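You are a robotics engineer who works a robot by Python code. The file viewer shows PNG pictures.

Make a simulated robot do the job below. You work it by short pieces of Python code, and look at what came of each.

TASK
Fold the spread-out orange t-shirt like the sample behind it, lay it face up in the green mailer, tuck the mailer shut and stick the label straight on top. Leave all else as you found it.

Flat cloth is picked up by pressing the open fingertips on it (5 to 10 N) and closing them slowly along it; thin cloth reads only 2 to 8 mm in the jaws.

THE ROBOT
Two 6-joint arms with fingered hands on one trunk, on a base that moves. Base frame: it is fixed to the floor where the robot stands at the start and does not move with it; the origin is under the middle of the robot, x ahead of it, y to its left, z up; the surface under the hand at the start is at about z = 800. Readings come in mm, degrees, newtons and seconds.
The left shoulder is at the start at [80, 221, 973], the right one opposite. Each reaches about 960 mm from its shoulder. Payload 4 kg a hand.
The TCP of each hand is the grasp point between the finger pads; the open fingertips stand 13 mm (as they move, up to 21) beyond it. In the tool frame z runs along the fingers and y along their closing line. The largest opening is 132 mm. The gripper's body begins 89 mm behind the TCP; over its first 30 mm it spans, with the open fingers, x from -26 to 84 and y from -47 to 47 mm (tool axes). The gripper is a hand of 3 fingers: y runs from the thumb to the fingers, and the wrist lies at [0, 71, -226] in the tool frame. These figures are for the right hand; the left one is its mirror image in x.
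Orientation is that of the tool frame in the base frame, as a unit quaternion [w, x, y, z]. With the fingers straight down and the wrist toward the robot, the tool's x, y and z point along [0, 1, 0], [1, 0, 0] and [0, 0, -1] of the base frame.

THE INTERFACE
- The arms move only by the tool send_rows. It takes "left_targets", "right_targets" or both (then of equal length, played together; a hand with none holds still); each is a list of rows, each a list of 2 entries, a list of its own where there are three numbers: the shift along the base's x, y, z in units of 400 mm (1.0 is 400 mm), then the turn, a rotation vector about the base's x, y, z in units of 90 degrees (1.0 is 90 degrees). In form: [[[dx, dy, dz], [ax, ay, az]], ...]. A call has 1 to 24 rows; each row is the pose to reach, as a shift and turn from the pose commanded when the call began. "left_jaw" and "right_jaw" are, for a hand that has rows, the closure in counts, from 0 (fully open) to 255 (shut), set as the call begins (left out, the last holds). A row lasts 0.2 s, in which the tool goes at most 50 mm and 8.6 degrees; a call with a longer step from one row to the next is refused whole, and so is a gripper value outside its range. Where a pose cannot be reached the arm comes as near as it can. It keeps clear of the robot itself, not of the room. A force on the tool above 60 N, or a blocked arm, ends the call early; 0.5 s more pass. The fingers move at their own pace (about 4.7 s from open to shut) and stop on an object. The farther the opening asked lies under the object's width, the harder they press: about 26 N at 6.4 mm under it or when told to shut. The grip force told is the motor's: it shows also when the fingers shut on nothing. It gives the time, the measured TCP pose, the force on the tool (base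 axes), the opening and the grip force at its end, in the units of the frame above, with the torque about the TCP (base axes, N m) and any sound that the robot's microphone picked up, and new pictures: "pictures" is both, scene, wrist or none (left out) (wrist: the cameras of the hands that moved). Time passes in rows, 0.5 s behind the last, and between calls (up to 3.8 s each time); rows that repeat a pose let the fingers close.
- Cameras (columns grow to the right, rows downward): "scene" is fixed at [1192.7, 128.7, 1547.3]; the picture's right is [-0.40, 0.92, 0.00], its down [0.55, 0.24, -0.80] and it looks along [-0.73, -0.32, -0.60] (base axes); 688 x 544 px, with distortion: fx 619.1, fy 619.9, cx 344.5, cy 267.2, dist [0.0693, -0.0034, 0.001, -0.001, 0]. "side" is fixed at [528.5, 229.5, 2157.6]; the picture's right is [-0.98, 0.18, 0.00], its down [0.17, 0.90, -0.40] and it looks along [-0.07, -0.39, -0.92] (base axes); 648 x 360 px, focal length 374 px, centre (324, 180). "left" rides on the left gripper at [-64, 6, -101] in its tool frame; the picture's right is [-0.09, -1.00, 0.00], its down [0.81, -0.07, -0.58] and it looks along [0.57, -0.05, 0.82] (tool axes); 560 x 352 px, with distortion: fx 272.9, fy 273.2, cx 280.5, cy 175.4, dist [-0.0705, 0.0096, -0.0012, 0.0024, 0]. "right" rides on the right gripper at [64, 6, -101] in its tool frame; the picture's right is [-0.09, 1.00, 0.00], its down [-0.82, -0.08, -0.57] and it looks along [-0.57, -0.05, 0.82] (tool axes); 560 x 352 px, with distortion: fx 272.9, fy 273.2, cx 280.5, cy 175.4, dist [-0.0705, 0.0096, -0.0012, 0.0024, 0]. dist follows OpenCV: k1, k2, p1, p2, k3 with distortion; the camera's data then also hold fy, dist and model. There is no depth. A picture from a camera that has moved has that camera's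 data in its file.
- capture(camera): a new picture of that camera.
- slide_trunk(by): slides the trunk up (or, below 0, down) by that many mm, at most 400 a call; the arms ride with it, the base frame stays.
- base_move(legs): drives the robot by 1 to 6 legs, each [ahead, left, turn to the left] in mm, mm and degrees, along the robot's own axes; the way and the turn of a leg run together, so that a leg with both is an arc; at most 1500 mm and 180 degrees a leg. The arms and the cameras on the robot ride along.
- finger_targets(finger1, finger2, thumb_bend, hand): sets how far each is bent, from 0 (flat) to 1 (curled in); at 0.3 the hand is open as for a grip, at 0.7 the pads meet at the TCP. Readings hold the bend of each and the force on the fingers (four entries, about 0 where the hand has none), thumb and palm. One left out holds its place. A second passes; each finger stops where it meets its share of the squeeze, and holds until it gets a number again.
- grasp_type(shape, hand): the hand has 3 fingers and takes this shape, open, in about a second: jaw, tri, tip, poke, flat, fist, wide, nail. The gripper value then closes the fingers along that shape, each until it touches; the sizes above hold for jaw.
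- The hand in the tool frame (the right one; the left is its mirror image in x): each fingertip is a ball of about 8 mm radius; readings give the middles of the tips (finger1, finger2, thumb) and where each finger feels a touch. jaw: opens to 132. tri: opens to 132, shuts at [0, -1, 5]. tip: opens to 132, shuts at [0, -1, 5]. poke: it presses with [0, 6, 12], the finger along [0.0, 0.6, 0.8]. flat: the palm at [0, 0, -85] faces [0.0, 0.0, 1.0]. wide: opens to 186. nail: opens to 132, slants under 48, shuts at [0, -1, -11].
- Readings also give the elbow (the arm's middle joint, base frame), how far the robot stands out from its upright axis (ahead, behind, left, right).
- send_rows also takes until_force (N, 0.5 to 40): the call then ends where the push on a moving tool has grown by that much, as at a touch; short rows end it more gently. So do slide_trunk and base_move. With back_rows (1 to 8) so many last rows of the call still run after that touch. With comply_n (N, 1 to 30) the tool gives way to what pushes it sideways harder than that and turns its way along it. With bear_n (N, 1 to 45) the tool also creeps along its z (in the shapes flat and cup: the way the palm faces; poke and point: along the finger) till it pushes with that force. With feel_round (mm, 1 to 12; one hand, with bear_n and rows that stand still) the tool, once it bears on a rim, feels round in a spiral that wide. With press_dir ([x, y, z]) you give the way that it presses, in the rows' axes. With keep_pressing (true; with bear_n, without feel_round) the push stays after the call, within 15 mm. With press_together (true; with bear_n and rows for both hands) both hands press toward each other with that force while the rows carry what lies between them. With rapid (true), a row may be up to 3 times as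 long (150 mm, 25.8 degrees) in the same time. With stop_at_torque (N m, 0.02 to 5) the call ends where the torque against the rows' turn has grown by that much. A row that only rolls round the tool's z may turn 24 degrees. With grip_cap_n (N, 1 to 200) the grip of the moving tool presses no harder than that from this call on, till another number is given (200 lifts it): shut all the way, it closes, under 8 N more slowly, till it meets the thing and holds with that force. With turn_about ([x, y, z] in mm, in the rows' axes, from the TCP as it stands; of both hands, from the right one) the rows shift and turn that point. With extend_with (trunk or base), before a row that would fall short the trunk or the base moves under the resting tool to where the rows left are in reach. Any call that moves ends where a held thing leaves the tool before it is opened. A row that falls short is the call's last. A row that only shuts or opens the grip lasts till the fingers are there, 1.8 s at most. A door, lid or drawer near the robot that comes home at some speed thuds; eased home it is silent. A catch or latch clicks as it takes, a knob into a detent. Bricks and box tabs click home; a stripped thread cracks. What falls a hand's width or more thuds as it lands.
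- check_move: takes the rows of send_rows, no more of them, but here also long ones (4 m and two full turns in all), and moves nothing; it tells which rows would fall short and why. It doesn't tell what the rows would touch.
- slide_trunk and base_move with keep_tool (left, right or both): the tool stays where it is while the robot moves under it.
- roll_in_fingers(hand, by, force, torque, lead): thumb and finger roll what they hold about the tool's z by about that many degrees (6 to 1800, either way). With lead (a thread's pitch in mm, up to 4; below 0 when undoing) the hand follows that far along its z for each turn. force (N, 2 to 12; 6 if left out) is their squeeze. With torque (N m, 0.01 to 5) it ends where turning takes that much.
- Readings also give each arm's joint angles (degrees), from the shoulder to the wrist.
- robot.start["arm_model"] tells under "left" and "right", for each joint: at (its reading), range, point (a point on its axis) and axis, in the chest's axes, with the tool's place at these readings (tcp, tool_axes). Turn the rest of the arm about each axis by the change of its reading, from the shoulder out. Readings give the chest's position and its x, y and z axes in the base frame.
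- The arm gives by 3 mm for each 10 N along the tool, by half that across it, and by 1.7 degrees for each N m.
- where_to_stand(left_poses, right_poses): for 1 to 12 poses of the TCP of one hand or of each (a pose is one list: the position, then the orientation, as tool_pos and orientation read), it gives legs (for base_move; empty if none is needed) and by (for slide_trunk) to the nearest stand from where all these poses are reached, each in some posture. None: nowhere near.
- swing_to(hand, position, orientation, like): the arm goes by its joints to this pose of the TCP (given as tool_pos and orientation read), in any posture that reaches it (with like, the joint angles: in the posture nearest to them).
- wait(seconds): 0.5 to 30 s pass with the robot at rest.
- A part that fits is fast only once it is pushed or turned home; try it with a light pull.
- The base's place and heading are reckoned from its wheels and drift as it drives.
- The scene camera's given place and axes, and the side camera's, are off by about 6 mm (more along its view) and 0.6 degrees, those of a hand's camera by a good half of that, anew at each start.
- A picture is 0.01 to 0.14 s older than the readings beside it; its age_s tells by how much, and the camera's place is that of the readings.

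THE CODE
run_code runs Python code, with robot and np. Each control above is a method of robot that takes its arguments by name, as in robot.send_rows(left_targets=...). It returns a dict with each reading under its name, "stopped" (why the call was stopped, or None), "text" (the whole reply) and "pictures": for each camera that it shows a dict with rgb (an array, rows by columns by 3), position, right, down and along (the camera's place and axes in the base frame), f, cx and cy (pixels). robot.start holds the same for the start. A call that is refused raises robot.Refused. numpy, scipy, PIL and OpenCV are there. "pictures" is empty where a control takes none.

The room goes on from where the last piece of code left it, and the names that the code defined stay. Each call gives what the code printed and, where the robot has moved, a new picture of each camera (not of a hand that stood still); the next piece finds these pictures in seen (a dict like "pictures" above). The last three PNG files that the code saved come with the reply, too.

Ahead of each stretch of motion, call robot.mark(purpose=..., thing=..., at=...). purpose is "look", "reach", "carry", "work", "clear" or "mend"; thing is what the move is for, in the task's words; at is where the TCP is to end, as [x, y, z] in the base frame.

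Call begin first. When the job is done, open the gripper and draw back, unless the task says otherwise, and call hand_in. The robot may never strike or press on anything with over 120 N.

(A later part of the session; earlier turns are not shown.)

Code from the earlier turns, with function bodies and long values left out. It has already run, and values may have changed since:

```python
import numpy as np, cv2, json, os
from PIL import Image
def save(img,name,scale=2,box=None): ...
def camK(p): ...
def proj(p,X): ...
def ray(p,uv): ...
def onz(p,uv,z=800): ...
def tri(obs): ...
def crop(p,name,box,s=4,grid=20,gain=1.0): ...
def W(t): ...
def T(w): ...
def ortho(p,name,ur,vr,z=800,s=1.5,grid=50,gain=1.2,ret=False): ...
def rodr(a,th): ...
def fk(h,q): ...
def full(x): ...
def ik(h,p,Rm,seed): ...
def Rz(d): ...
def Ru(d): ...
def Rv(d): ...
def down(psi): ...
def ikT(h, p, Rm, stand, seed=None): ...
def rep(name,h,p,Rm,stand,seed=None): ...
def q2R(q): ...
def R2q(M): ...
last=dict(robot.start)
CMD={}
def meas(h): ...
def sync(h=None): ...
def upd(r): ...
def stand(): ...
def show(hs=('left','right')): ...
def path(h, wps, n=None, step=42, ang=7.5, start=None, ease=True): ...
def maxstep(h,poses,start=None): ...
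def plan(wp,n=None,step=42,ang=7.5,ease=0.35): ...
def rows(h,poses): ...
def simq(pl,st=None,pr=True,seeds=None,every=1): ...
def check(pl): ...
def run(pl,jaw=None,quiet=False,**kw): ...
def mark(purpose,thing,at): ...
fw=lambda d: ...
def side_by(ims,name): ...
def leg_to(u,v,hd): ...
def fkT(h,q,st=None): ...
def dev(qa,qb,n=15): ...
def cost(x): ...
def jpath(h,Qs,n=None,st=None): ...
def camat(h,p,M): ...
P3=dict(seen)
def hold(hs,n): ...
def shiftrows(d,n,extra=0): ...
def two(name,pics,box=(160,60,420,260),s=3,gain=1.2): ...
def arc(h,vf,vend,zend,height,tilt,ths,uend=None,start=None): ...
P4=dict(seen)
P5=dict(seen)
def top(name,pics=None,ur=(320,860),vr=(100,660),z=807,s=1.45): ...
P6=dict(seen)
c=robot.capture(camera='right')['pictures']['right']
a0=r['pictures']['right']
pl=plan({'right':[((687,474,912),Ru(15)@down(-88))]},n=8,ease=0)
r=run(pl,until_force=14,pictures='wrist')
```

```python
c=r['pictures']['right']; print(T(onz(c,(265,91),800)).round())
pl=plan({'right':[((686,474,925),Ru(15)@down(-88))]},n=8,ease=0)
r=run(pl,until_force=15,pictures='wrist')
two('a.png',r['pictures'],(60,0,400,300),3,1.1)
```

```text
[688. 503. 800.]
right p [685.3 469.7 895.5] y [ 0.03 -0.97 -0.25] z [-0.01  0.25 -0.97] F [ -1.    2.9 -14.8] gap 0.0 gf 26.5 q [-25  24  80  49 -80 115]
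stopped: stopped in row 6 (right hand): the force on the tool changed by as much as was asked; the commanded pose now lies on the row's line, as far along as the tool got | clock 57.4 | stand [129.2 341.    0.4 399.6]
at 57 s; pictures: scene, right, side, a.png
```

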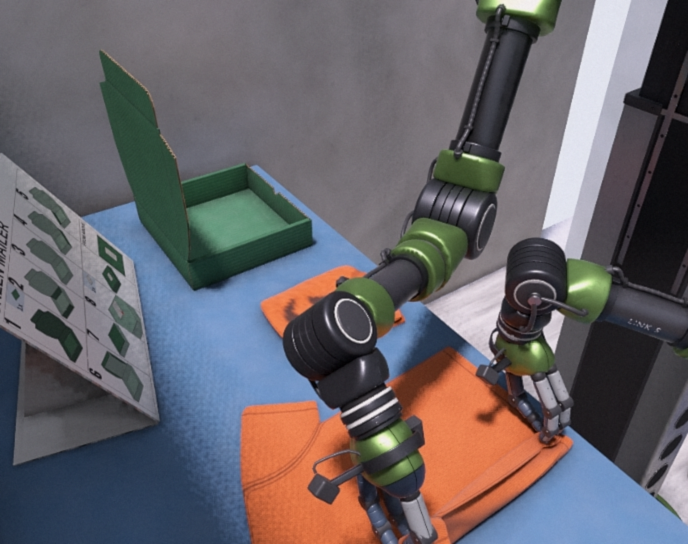

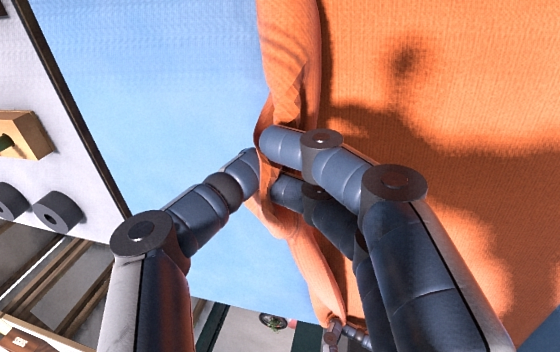

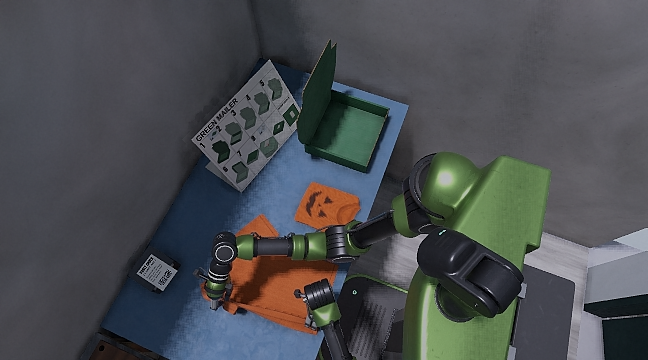

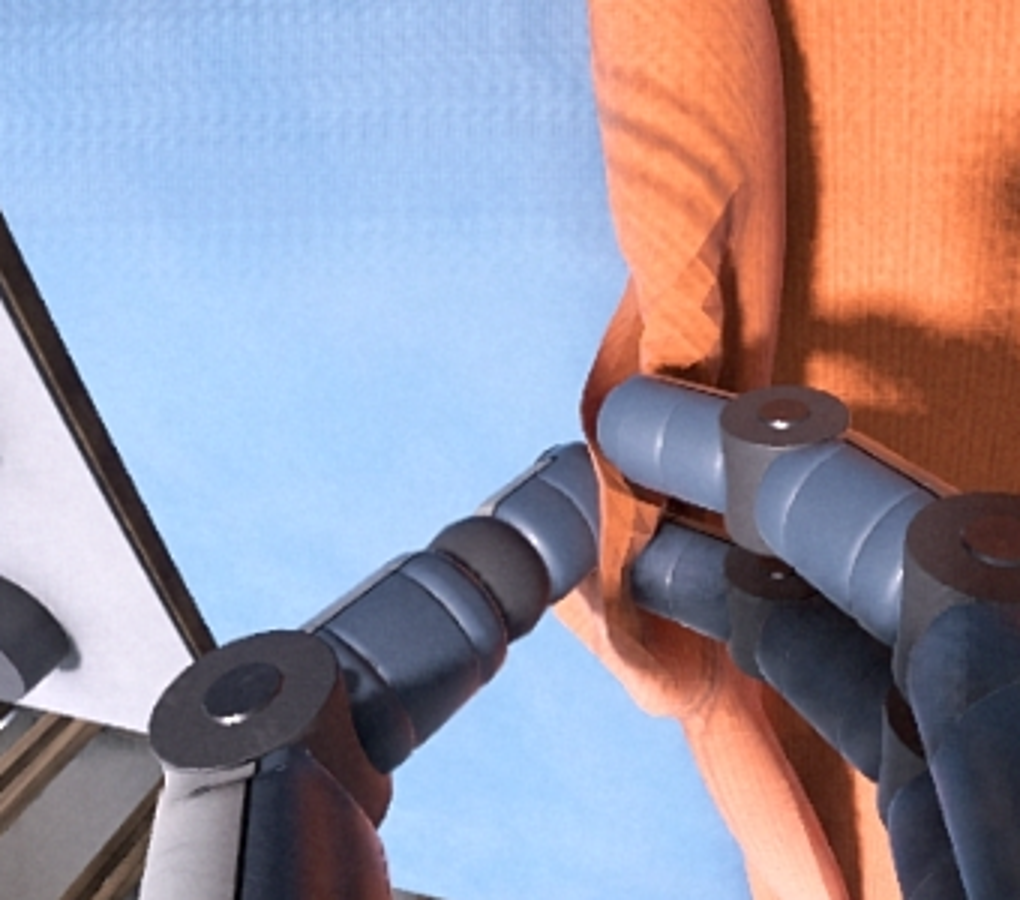

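```python
P7=dict(seen)
ims=[]
for p,box in[(P4['right'],(170,50,290,170)),(P5['right'],(135,30,255,150)),(P6['right'],(150,60,270,180))]:
    im=Image.fromarray(p['rgb']).crop(box); ims.append(im.resize((540,540),Image.BICUBIC))
side_by(ims,'a.png')
ims=[]
for p,box in[(a0,(215,40,335,160)),(c,(215,40,335,160)),(P7['right'],(215,40,335,160))]:
    im=Image.fromarray(p['rgb']).crop(box); ims.append(im.resize((540,540),Image.BICUBIC))
side_by(ims,'b.png')
crop(P7['side'],'c.png',(185,240,275,325),12,5,1.2)
print(T(onz(P7['right'],(270,92),800)).round(),T(onz(a0,(256,81),800)).round())
```

```text
[685. 501. 800.] [706. 486. 800.]
at 57 s; pictures: a.png, b.png, c.png
```

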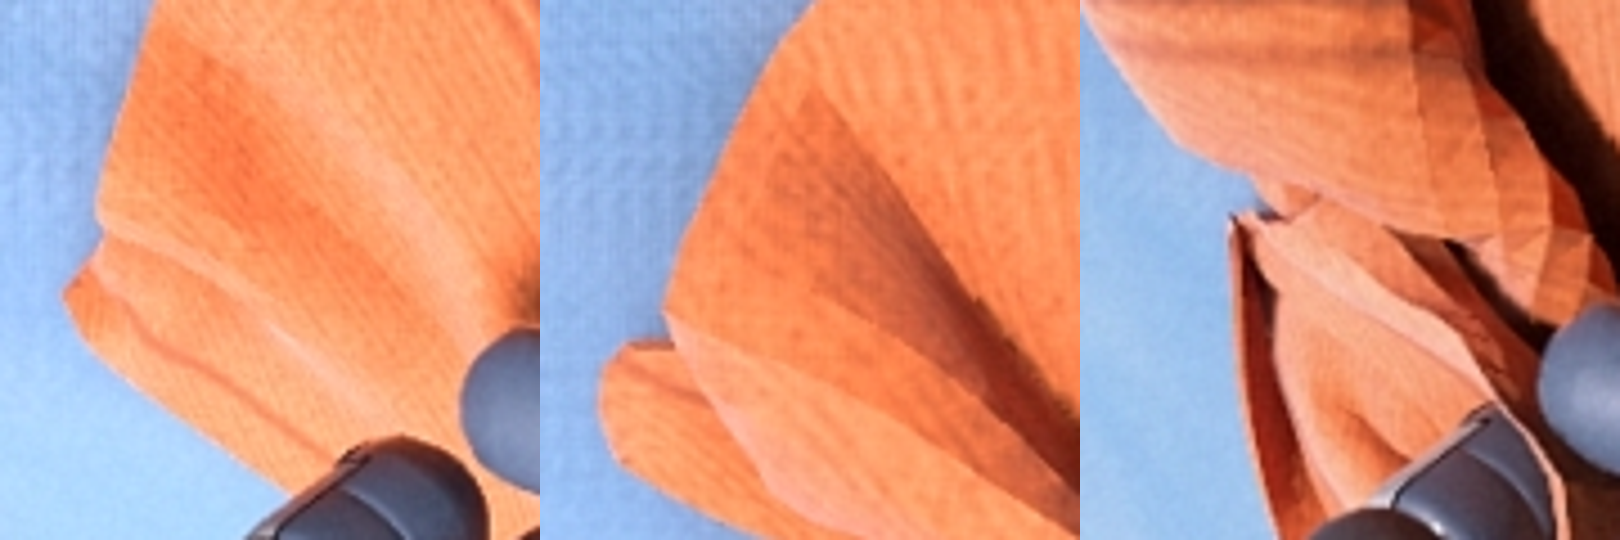

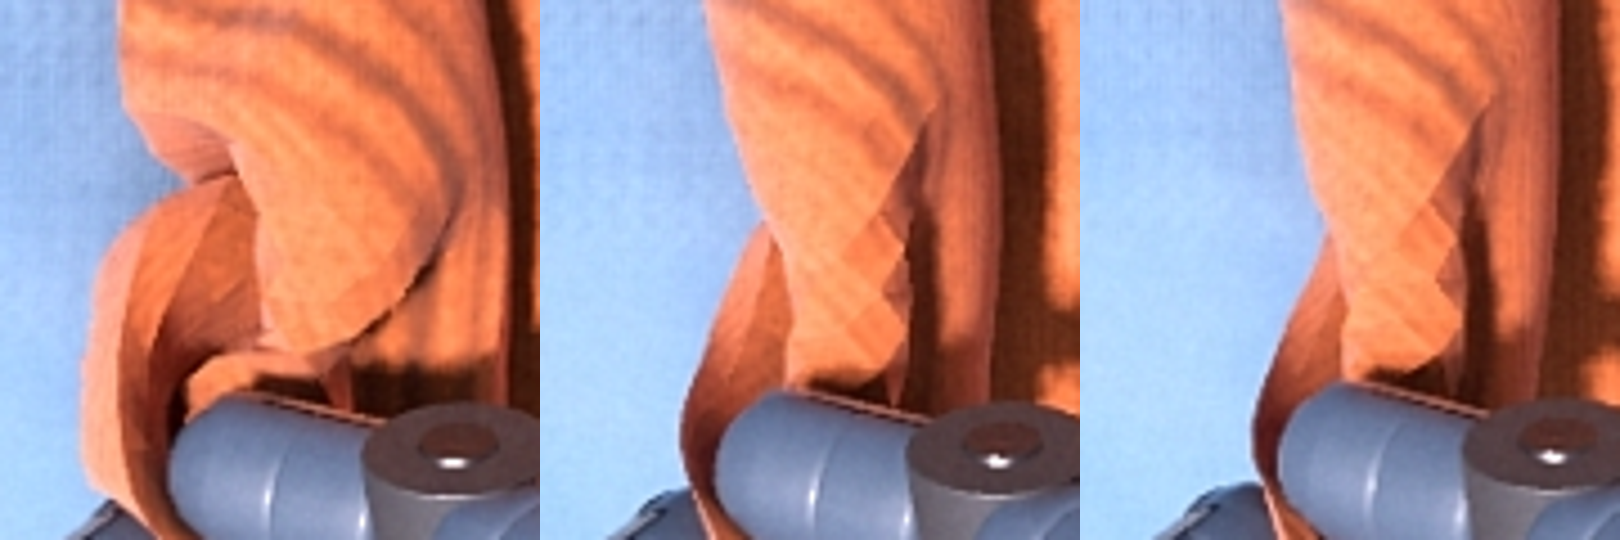

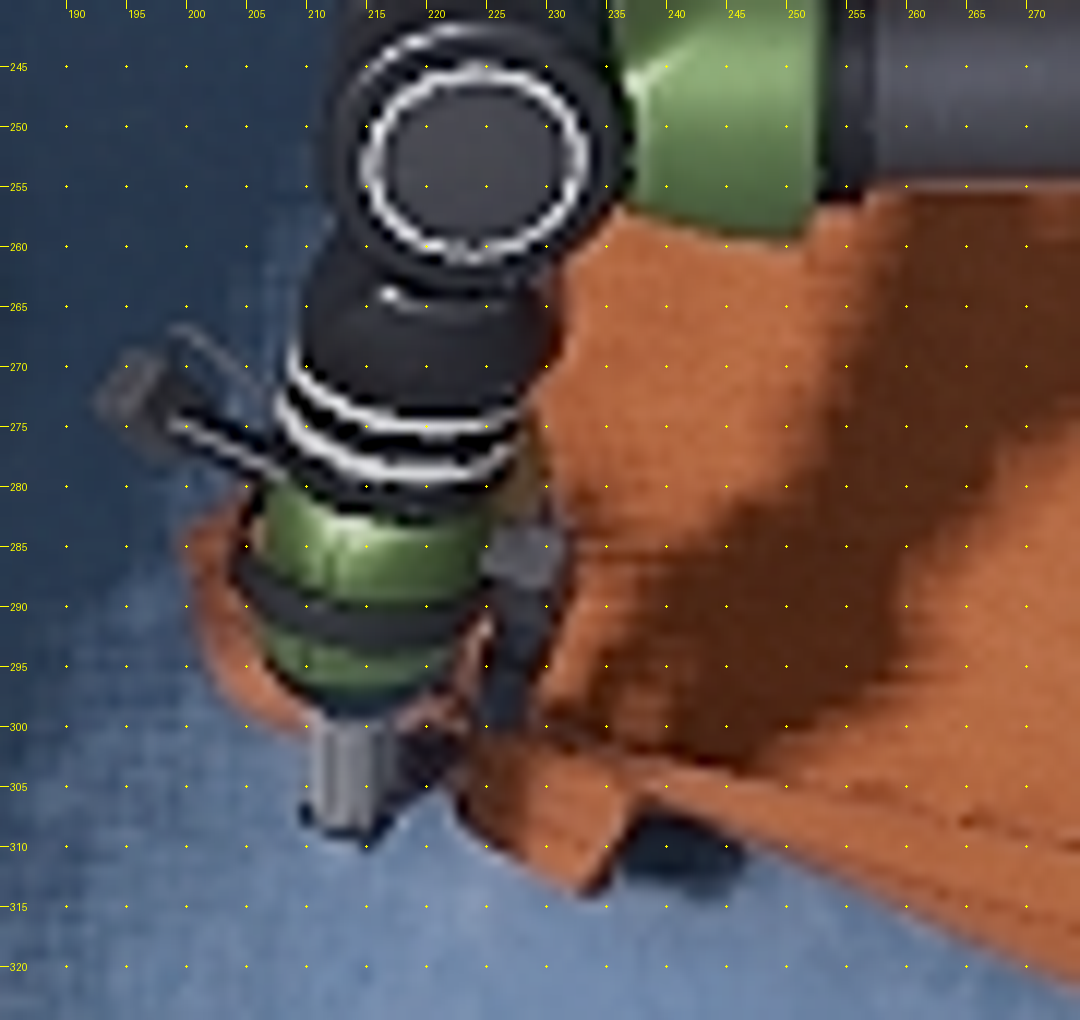

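```python
pl=plan({'right':[((686,476,940),Ru(15)@down(-88))]},n=10,ease=0)
r=run(pl,until_force=24,pictures='wrist')
print(last['right_fingertips'],last.get('sound'))
two('a.png',r['pictures'],(60,0,400,300),3,1.1)
```

```text
right p [687.1 474.8 945. ] y [ 0.04 -0.96 -0.27] z [ 0.    0.27 -0.96] F [-0.1  0.2 -0.7] gap 0.6 gf 8.6 q [-25  26  86  49 -84 120]
stopped: None | clock 60.6 | stand [127.7 340.2   0.4 399.5]
[[12.6, -4.7, 0.8], [-11.4, -3.1, 3.4], [0.3, -5.9, -1.1]] None
at 61 s; pictures: scene, right, side, a.png
```

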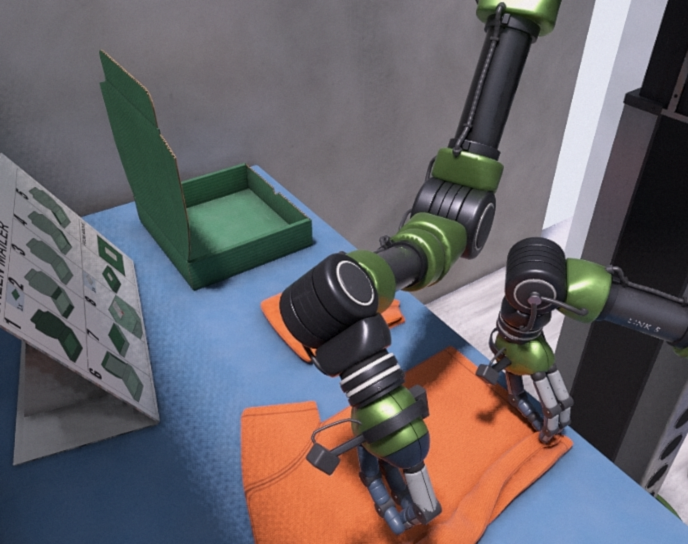

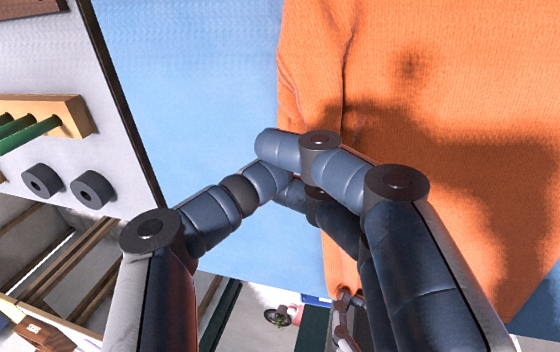

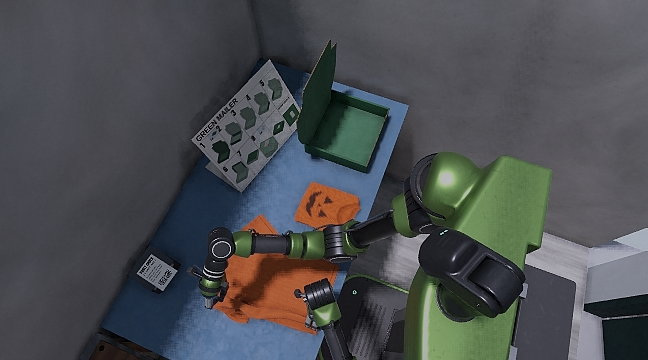

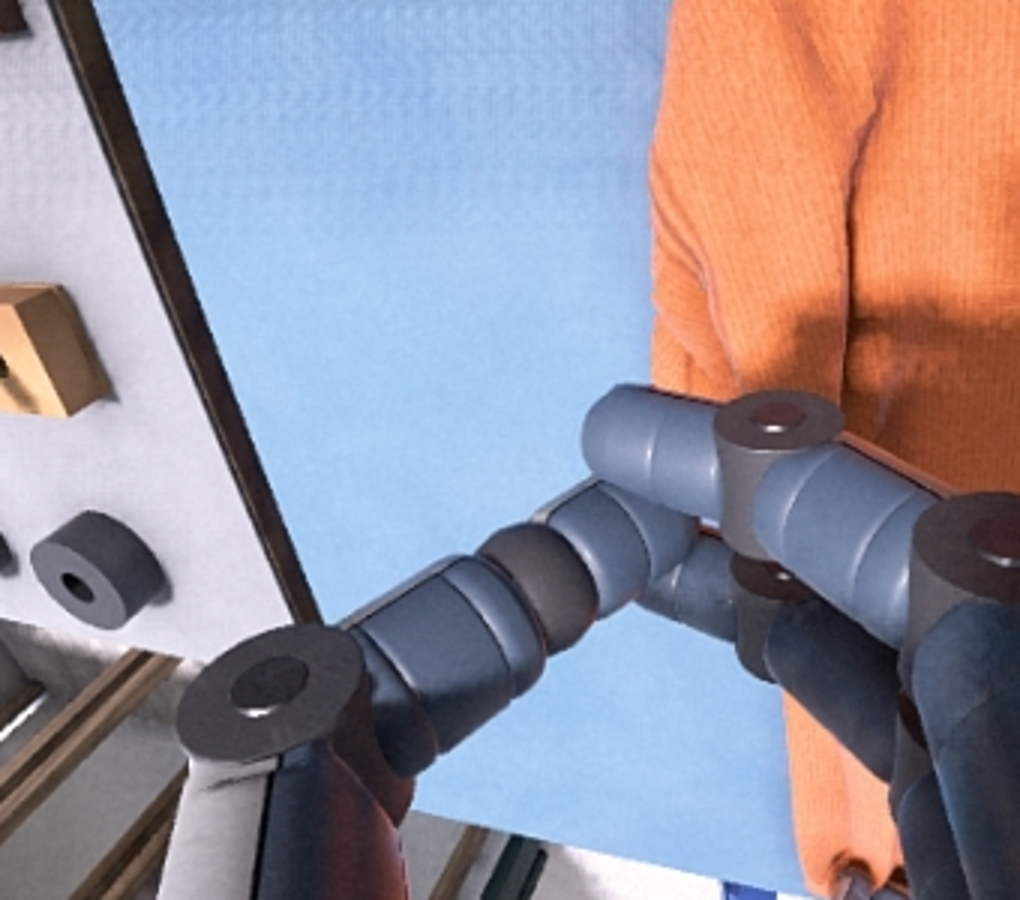

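```python
sync('right')
r=run(hold(('right',),1),jaw={'right':120},pictures='wrist')
c=r['pictures']['right']
ortho(c,'a.png',(480,800),(360,620),805,3.5,20,1.0)
top('b.png')
crop(c,'c.png',(220,20,420,260),5,20,1.0)
```

```text
right p [687.5 475.  945. ] y [ 0.04 -0.96 -0.27] z [ 0.    0.27 -0.96] F [ 0.   0.4 -0.6] gap 69.9 gf 0.0 q [-25  26  86  49 -84 120]
stopped: None | clock 61.9 | stand [128.  340.3   0.4 399.5]
at 62 s; pictures: scene, right, side, a.png, b.png, c.png
```

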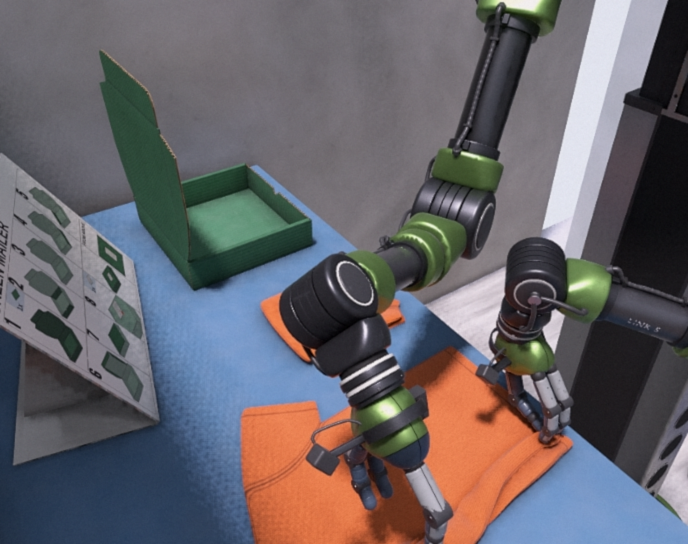

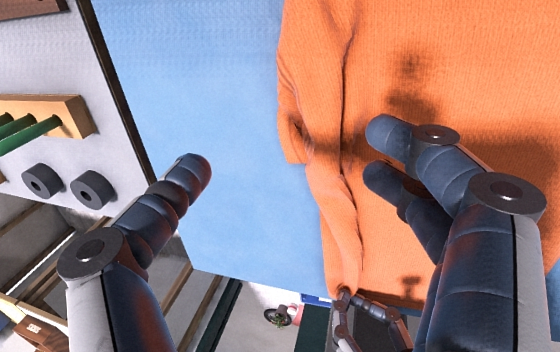

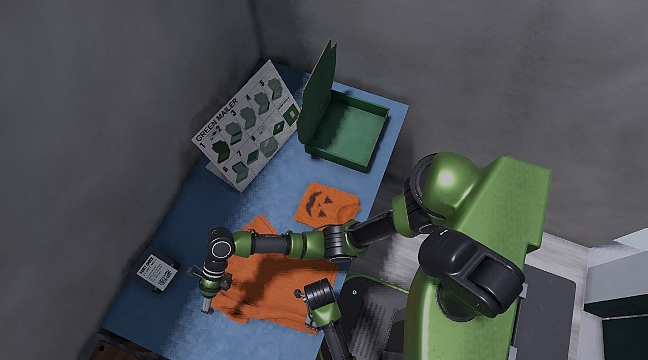

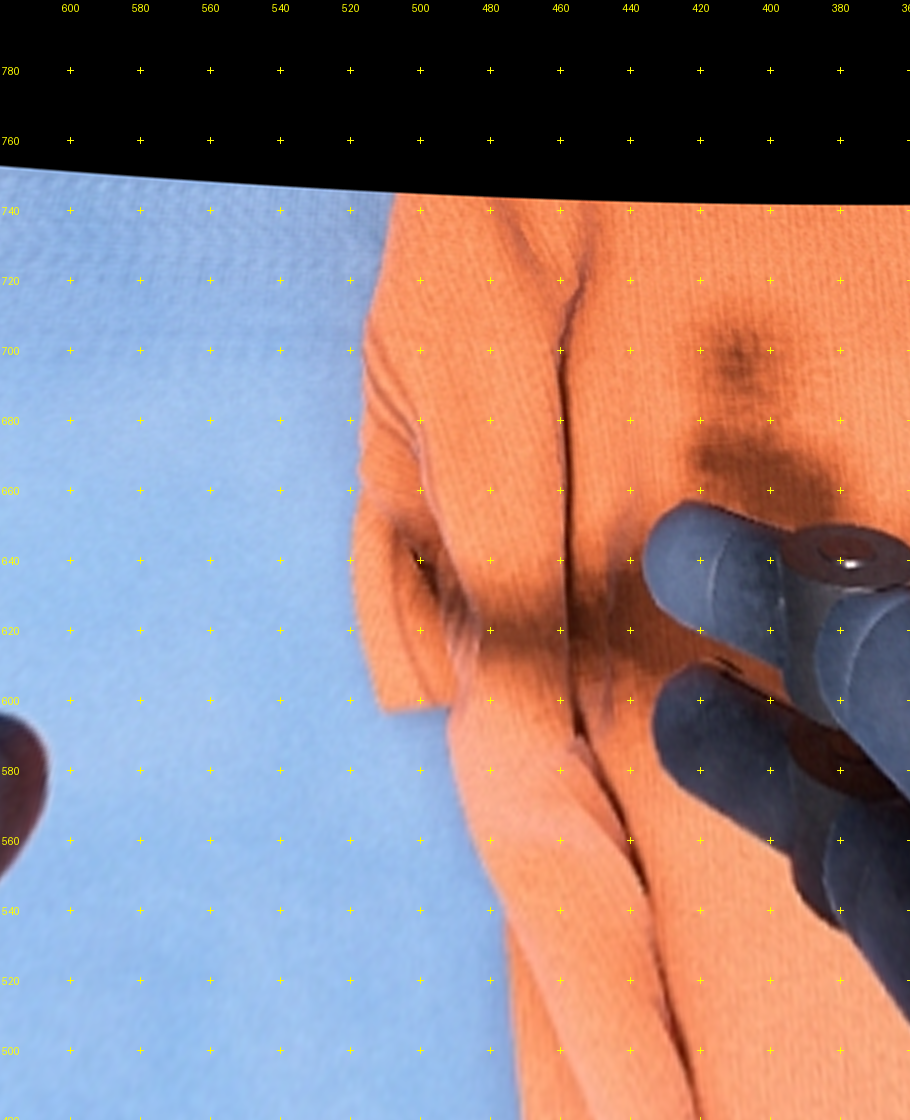

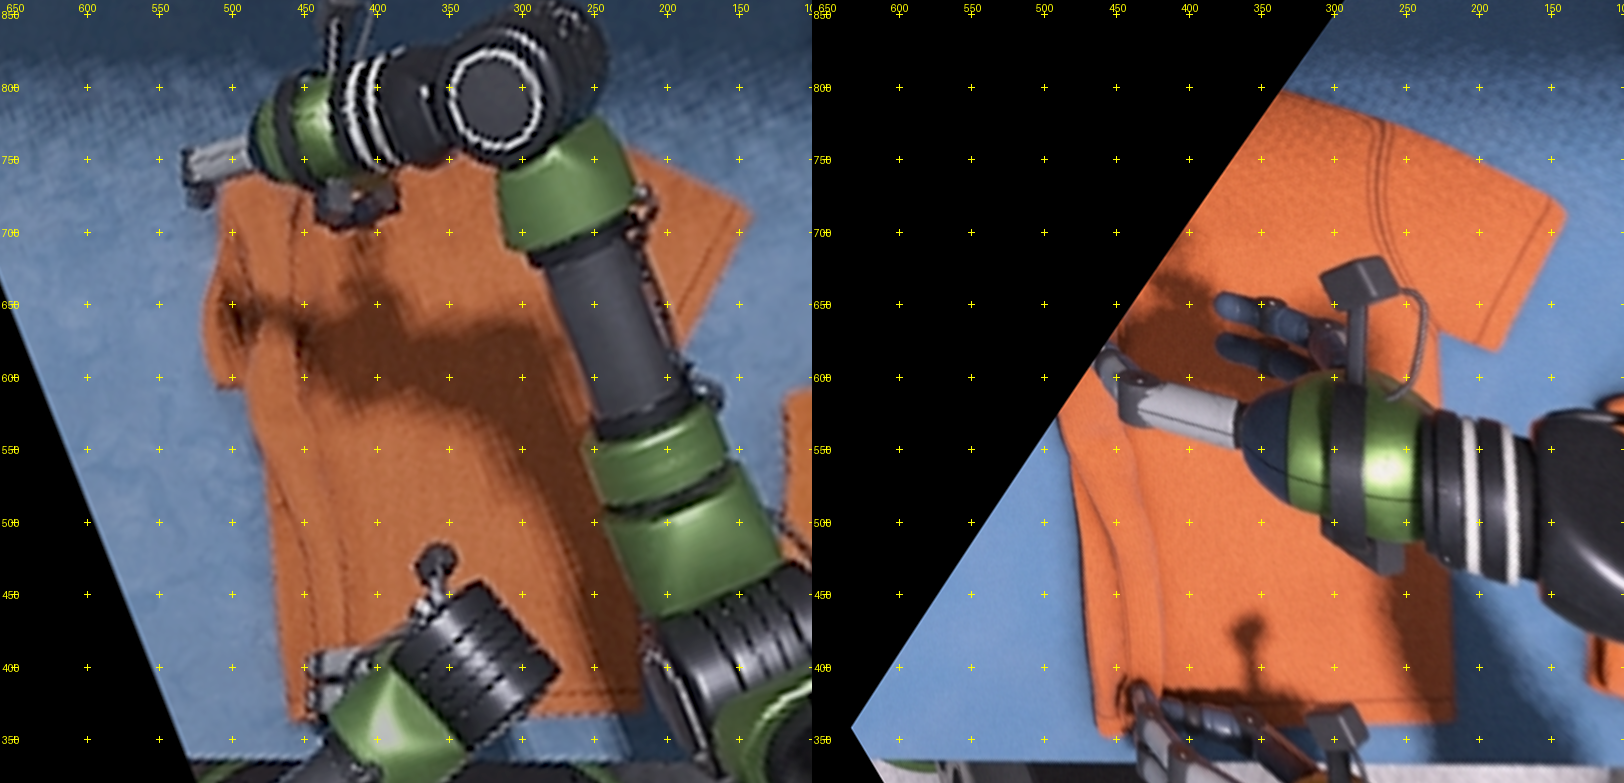

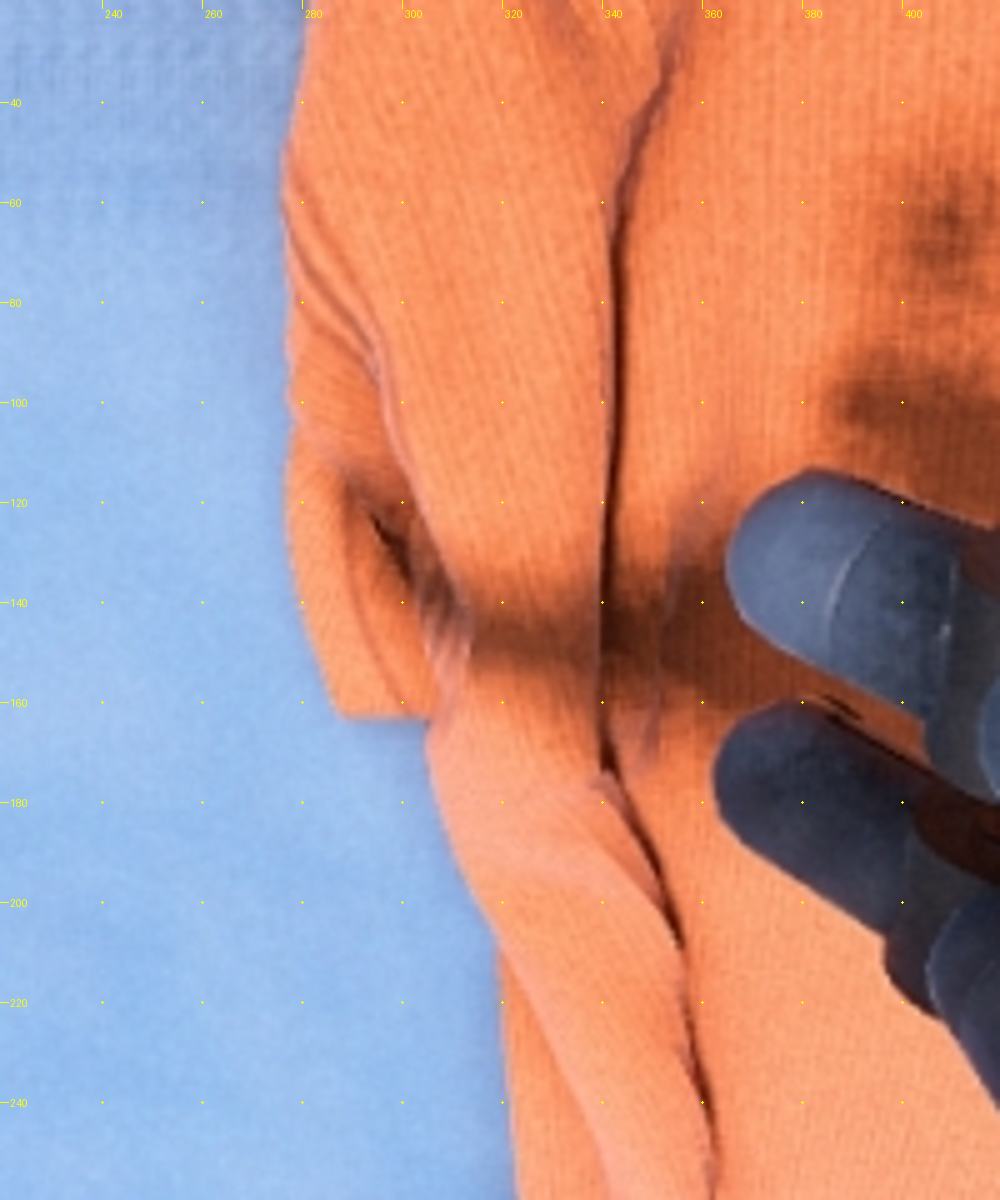

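```python
P8={'right':c}
crop(P4['right'],'a.png',(0,0,260,352),3.5,20,1.2)
crop(P8['right'],'b.png',(0,0,260,352),3.5,20,1.2)
crop(P3['right'],'c.png',(0,0,260,352),3.5,20,1.2)
```

```text
at 62 s; pictures: a.png, b.png, c.png
```

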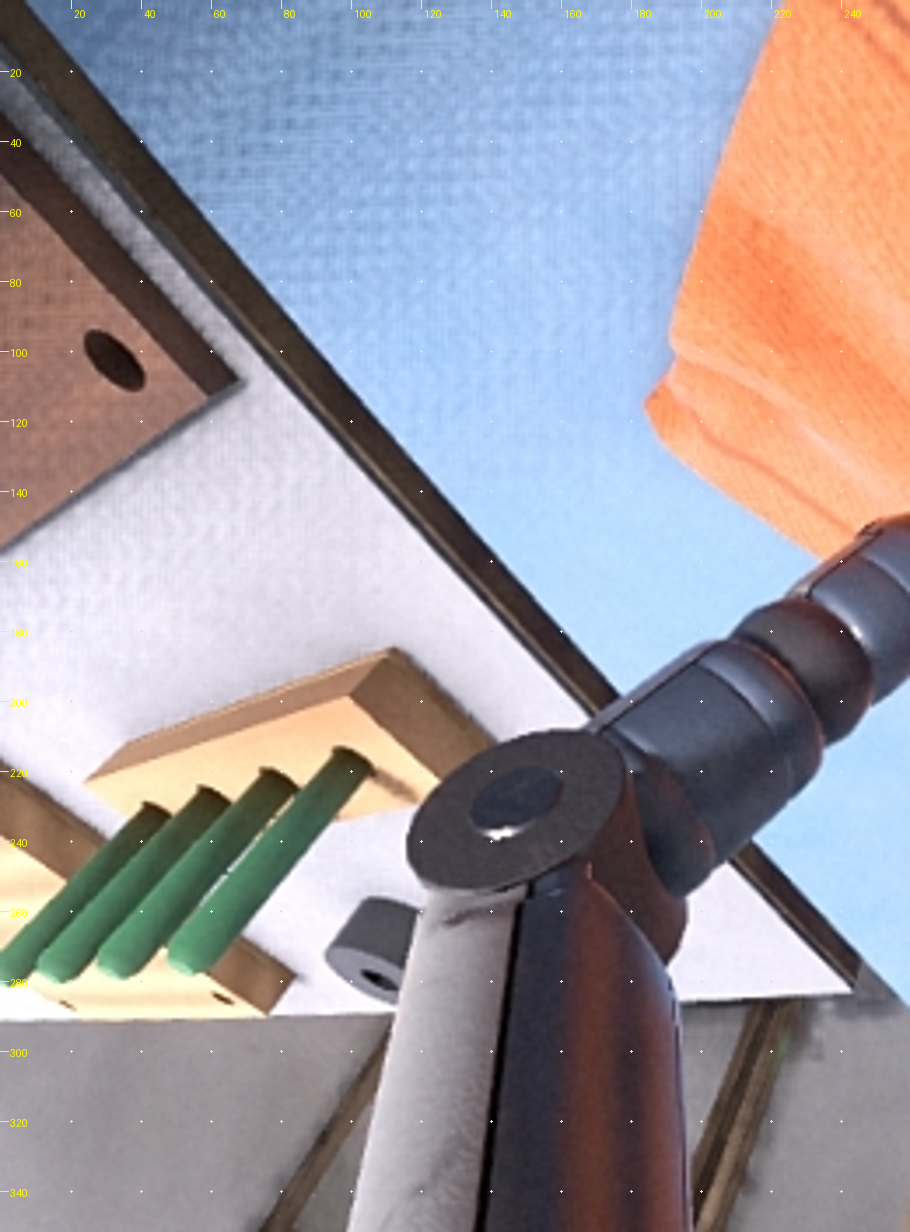

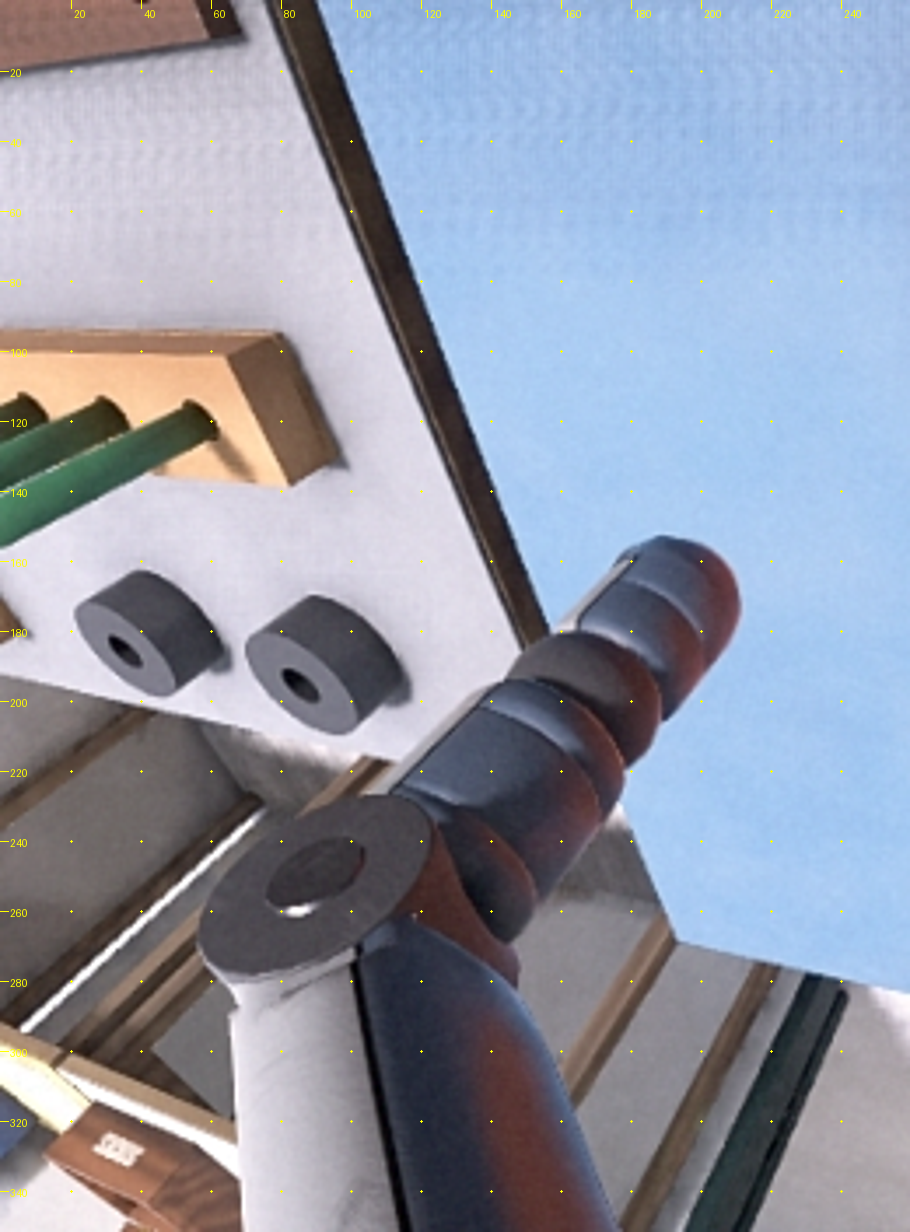

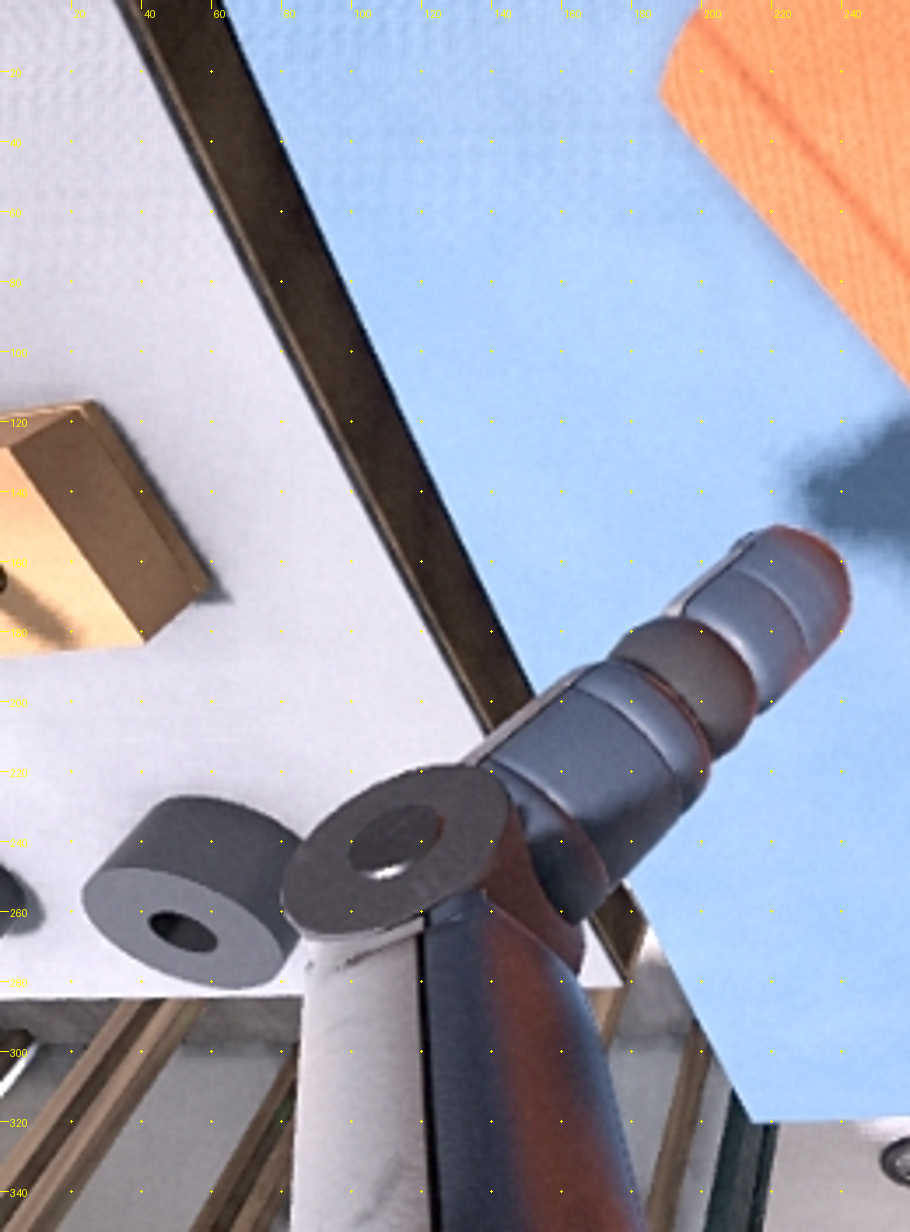

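```python
A4,A8,A3=P4['right'],P8['right'],P3['right']
for k,o in dict(blockfar_bot=[(A4,(112,184.5)),(A8,(79,94)),(A3,(26,114))],block_top=[(A4,(99.5,198)),(A8,(64.5,101)),(A3,(2,127))],blocknear=[(A8,(97,131)),(A3,(60,168))],
  board_bot=[(A4,(68,108)),(A8,(68.5,10))],board_top=[(A4,(59,113)),(A8,(59,11))],ring=[(A4,(107,279.5)),(A8,(85.5,195)),(A3,(52,266))],pegbase=[(A4,(101,217)),(A8,(56,119))],corner=[(A4,(243,283)),(A3,(177.5,281.5))]).items():
    X,e=tri(o);print(k,T(X).round(),e)
for z in(880,900,920): print(T(onz(A4,(55,273),z)).round())
ortho(A4,'a.png',(450,950),(600,1000),800,2,50,1.2)
```

```text
blockfar_bot [662. 778. 798.] [0.8, 1.4, 0.6]
block_top [661. 781. 819.] [0.9, 1.4, 0.6]
blocknear [609. 784. 792.] [1.1, 1.1]
board_bot [753. 736. 801.] [0.6, 0.6]
board_top [753. 737. 811.] [0.5, 0.5]
ring [638. 663. 924.] [13.4, 18.3, 7.6]
pegbase [640. 799. 826.] [1.3, 1.3]
corner [438. 725. 797.] [0.6, 0.6]
[612. 876. 880.]
[637. 801. 900.]
[661. 727. 920.]
at 62 s; pictures: a.png
```

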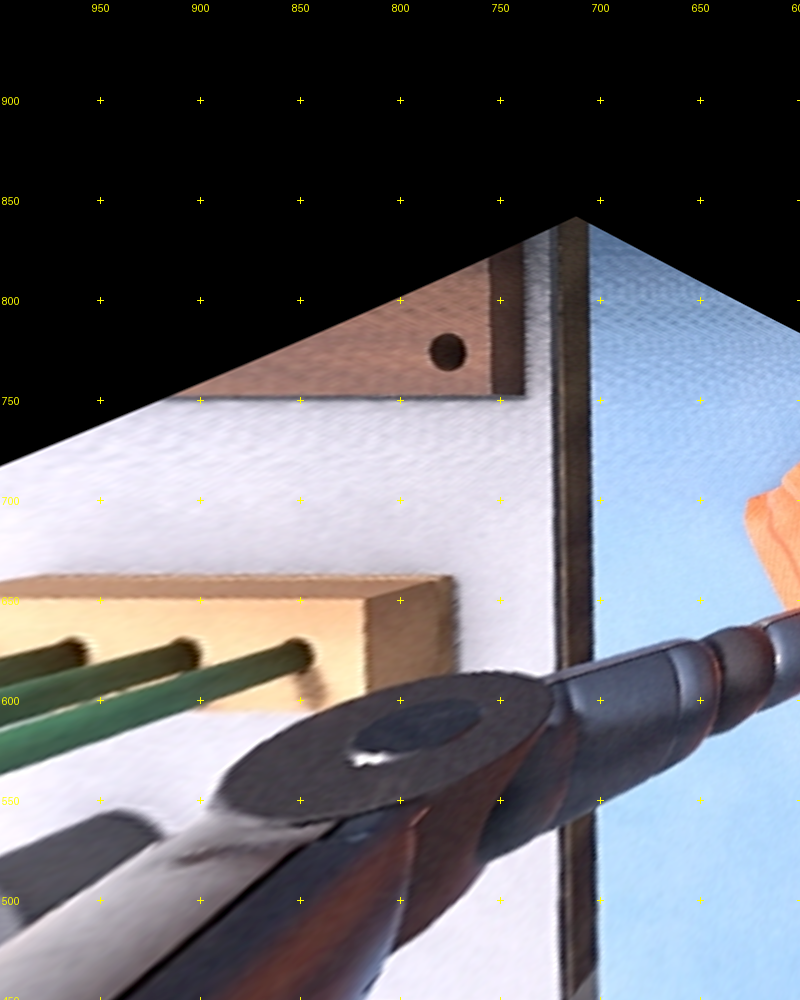

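```python
st=stand()
for psi in(130,145,160,180):
    for tl in(-30,-45):
        M=Ru(tl)@down(psi)
        rep(f'g {psi} {tl}','left',(688,490,825),M,st,[0,20,0,70,50,-70,140])
        rep(f'e {psi} {tl}','left',(700,735,840),M,st,[0,20,0,70,50,-70,140])
def Rfrom(z,y):
    z=np.array(z,float);z/=np.linalg.norm(z);y=np.array(y,float);y-=z*(y@z);y/=np.linalg.norm(y);return np.array([np.cross(y,z),y,z]).T
def segd(a,b,c,d):
    t=np.linspace(0,1,12)[:,None];return np.linalg.norm((a+(b-a)*t)[:,None]-(c+(d-c)*t)[None],axis=2).min()
def armgap(pl,st=None):
    res=simq(pl,st,pr=False);n=len(next(iter(pl.values())));out=[]
    for i in range(n):
        ch={}
        for h in('left','right'):
            if h in pl: pts=res[h][i][3];p,M=pl[h][i]
            else: p,M,pts=fkT(h,np.array(last[h+'_joint angles'],float))
            ch[h]=[(pts[1],pts[3],50),(pts[3],pts[4],58),(pts[4],pts[5],40),(pts[5],pts[6],50),(pts[6],p+M@[0,0,-100],45),(p+M@[0,0,-100],p+M@[0,0,-35],45),(p+M@[0,0,-35],p,15),(p+M@[0,0,-101],p+M@[70*(1 if h=='right' else -1),6,-101],20)]
        out.append(min(segd(a,b,c,d)-r1-r2 for a,b,r1 in ch['left'] for c,d,r2 in ch['right']))
    print('arm gap',np.round(out).astype(int),{h:('err %.0f marg %.0f low %.0f'%(max(x[1] for x in v),min(x[2] for x in v),min(min(x[3][3][2],x[3][5][2]) for x in v))) for h,v in res.items()})
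    return res
```

```text
g 130 -30 l q [ 11  10  84  64 -77 121] err 0 marg 38 elb [ 306  582 1010] wr [643 650 993]
e 130 -30 l q [ 36  30  57  64 -97 104] err 0 marg 18 elb [ 382  693 1067] wr [ 655  895 1008]
g 130 -45 l q [ 16  12  72  79 -80 114] err 0 marg 35 elb [ 319  594 1015] wr [643 688 946]
e 130 -45 l q [  39   41   29   74 -100   95] err 0 marg 15 elb [ 417  737 1115] wr [655 933 961]
g 145 -30 l q [ 10   7  88  57 -70 136] err 0 marg 36 elb [ 291  577 1006] wr [ 630  638 1000]
e 145 -30 l q [ 36  26  64  61 -90 118] err 0 marg 25 elb [ 367  680 1053] wr [ 642  883 1015]
g 145 -45 l q [ 15  10  78  74 -72 130] err 0 marg 42 elb [ 302  588 1009] wr [630 678 956]
e 145 -45 l q [ 39  34  43  73 -92 113] err 0 marg 23 elb [ 392  716 1084] wr [642 923 971]
g 160 -30 l q [  8   6  91  47 -64 154] err 0 marg 18 elb [ 281  573 1004] wr [ 622  624 1008]
e 160 -30 l q [ 35  23  70  55 -83 133] err 0 marg 32 elb [ 355  668 1043] wr [ 634  869 1023]
g 160 -45 l q [ 14   7  82  65 -65 147] err 0 marg 25 elb [ 290  583 1006] wr [622 667 967]
e 160 -45 l q [ 39  30  52  68 -86 130] err 0 marg 29 elb [ 375  700 1066] wr [634 912 982]
g 180 -30 l q [  7   5  92  37 -60 172] err 18 marg 0 elb [ 275  571 1002] wr [ 616  617 1009]
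e 180 -30 l q [ 34  20  76  44 -76 154] err 0 marg 18 elb [ 344  655 1035] wr [ 629  848 1035]
g 180 -45 l q [ 12   6  87  50 -61 172] err 2 marg 0 elb [ 282  578 1004] wr [617 651 983]
e 180 -45 l q [ 38  26  61  57 -79 151] err 0 marg 21 elb [ 362  684 1053] wr [ 629  895 1000]
at 62 s; pictures: none, as the robot has not moved
```

```python
sync()
ML=CMD['left'][1]
mark('clear','orange t-shirt (hem corner)',(390,436,860))
r=run(plan({'left':[((390,443,826),ML)]},n=2),quiet=True)
r=run(plan({'left':[((390,440,831),ML)]},n=4,ease=0),jaw={'left':200},quiet=True)
pl=plan({'left':[((392,425,865),ML),((450,480,915),Ru(10)@down(105)),((600,620,910),Ru(-25)@down(145)),((686,640,880),Ru(-40)@down(165))],
         'right':[((687,485,900),Ru(8)@down(-90)),((685,494,850),Ru(-2)@down(-90)),((684,496,828),Ru(-4)@down(-90))]})
res=armgap(pl)
```

```text
arm gap [25 21 28 40 58 80 98 95 95 94 85 80 77 73 69 68 69 69 71] {'left': 'err 0 marg 7 low 996', 'right': 'err 0 marg 31 low 1053'}
at 64 s; pictures: scene, left, side
```

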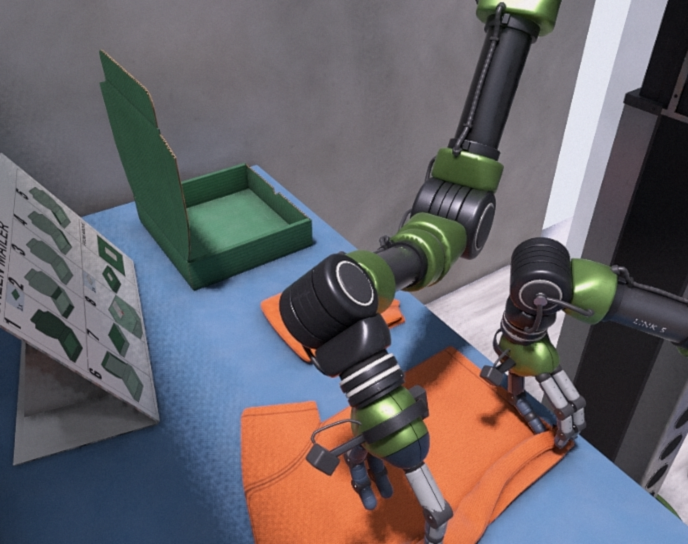

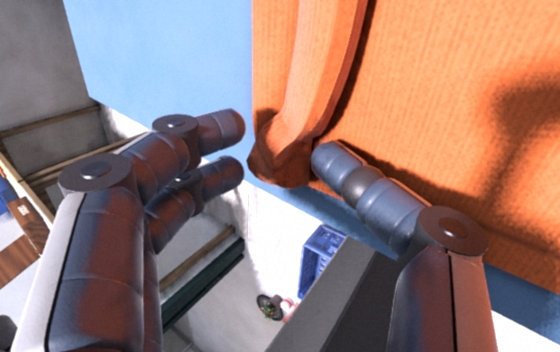

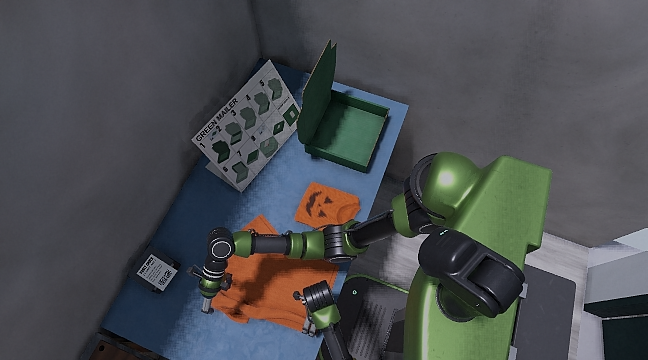

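```python
mark('mend','orange t-shirt (snagged sleeve)',(684,496,828))
r=run(pl,jaw={'left':160,'right':175},pictures='wrist')
two('a.png',r['pictures'],(100,0,460,300),2.2,1.1)
top('b.png')
```

```text
left p [686.1 640.5 879.4] y [-0.97  0.2  -0.17] z [-0.   -0.64 -0.77] F [ 0.6 -1.5 -0.3] gap 49.5 gf 0.0 q [ 30  14  85  59 -82 151]
right p [683.7 496.2 828.4] y [ 0.   -1.    0.07] z [ 0.   -0.07 -1.  ] F [ 0.1 -0.2  0.4] gap 39.6 gf 0.1 q [-34  31  63  30 -74 120]
stopped: None | clock 68.6 | stand [129.2 341.7   0.4 399.5]
at 69 s; pictures: scene, right, left, side, a.png, b.png
```

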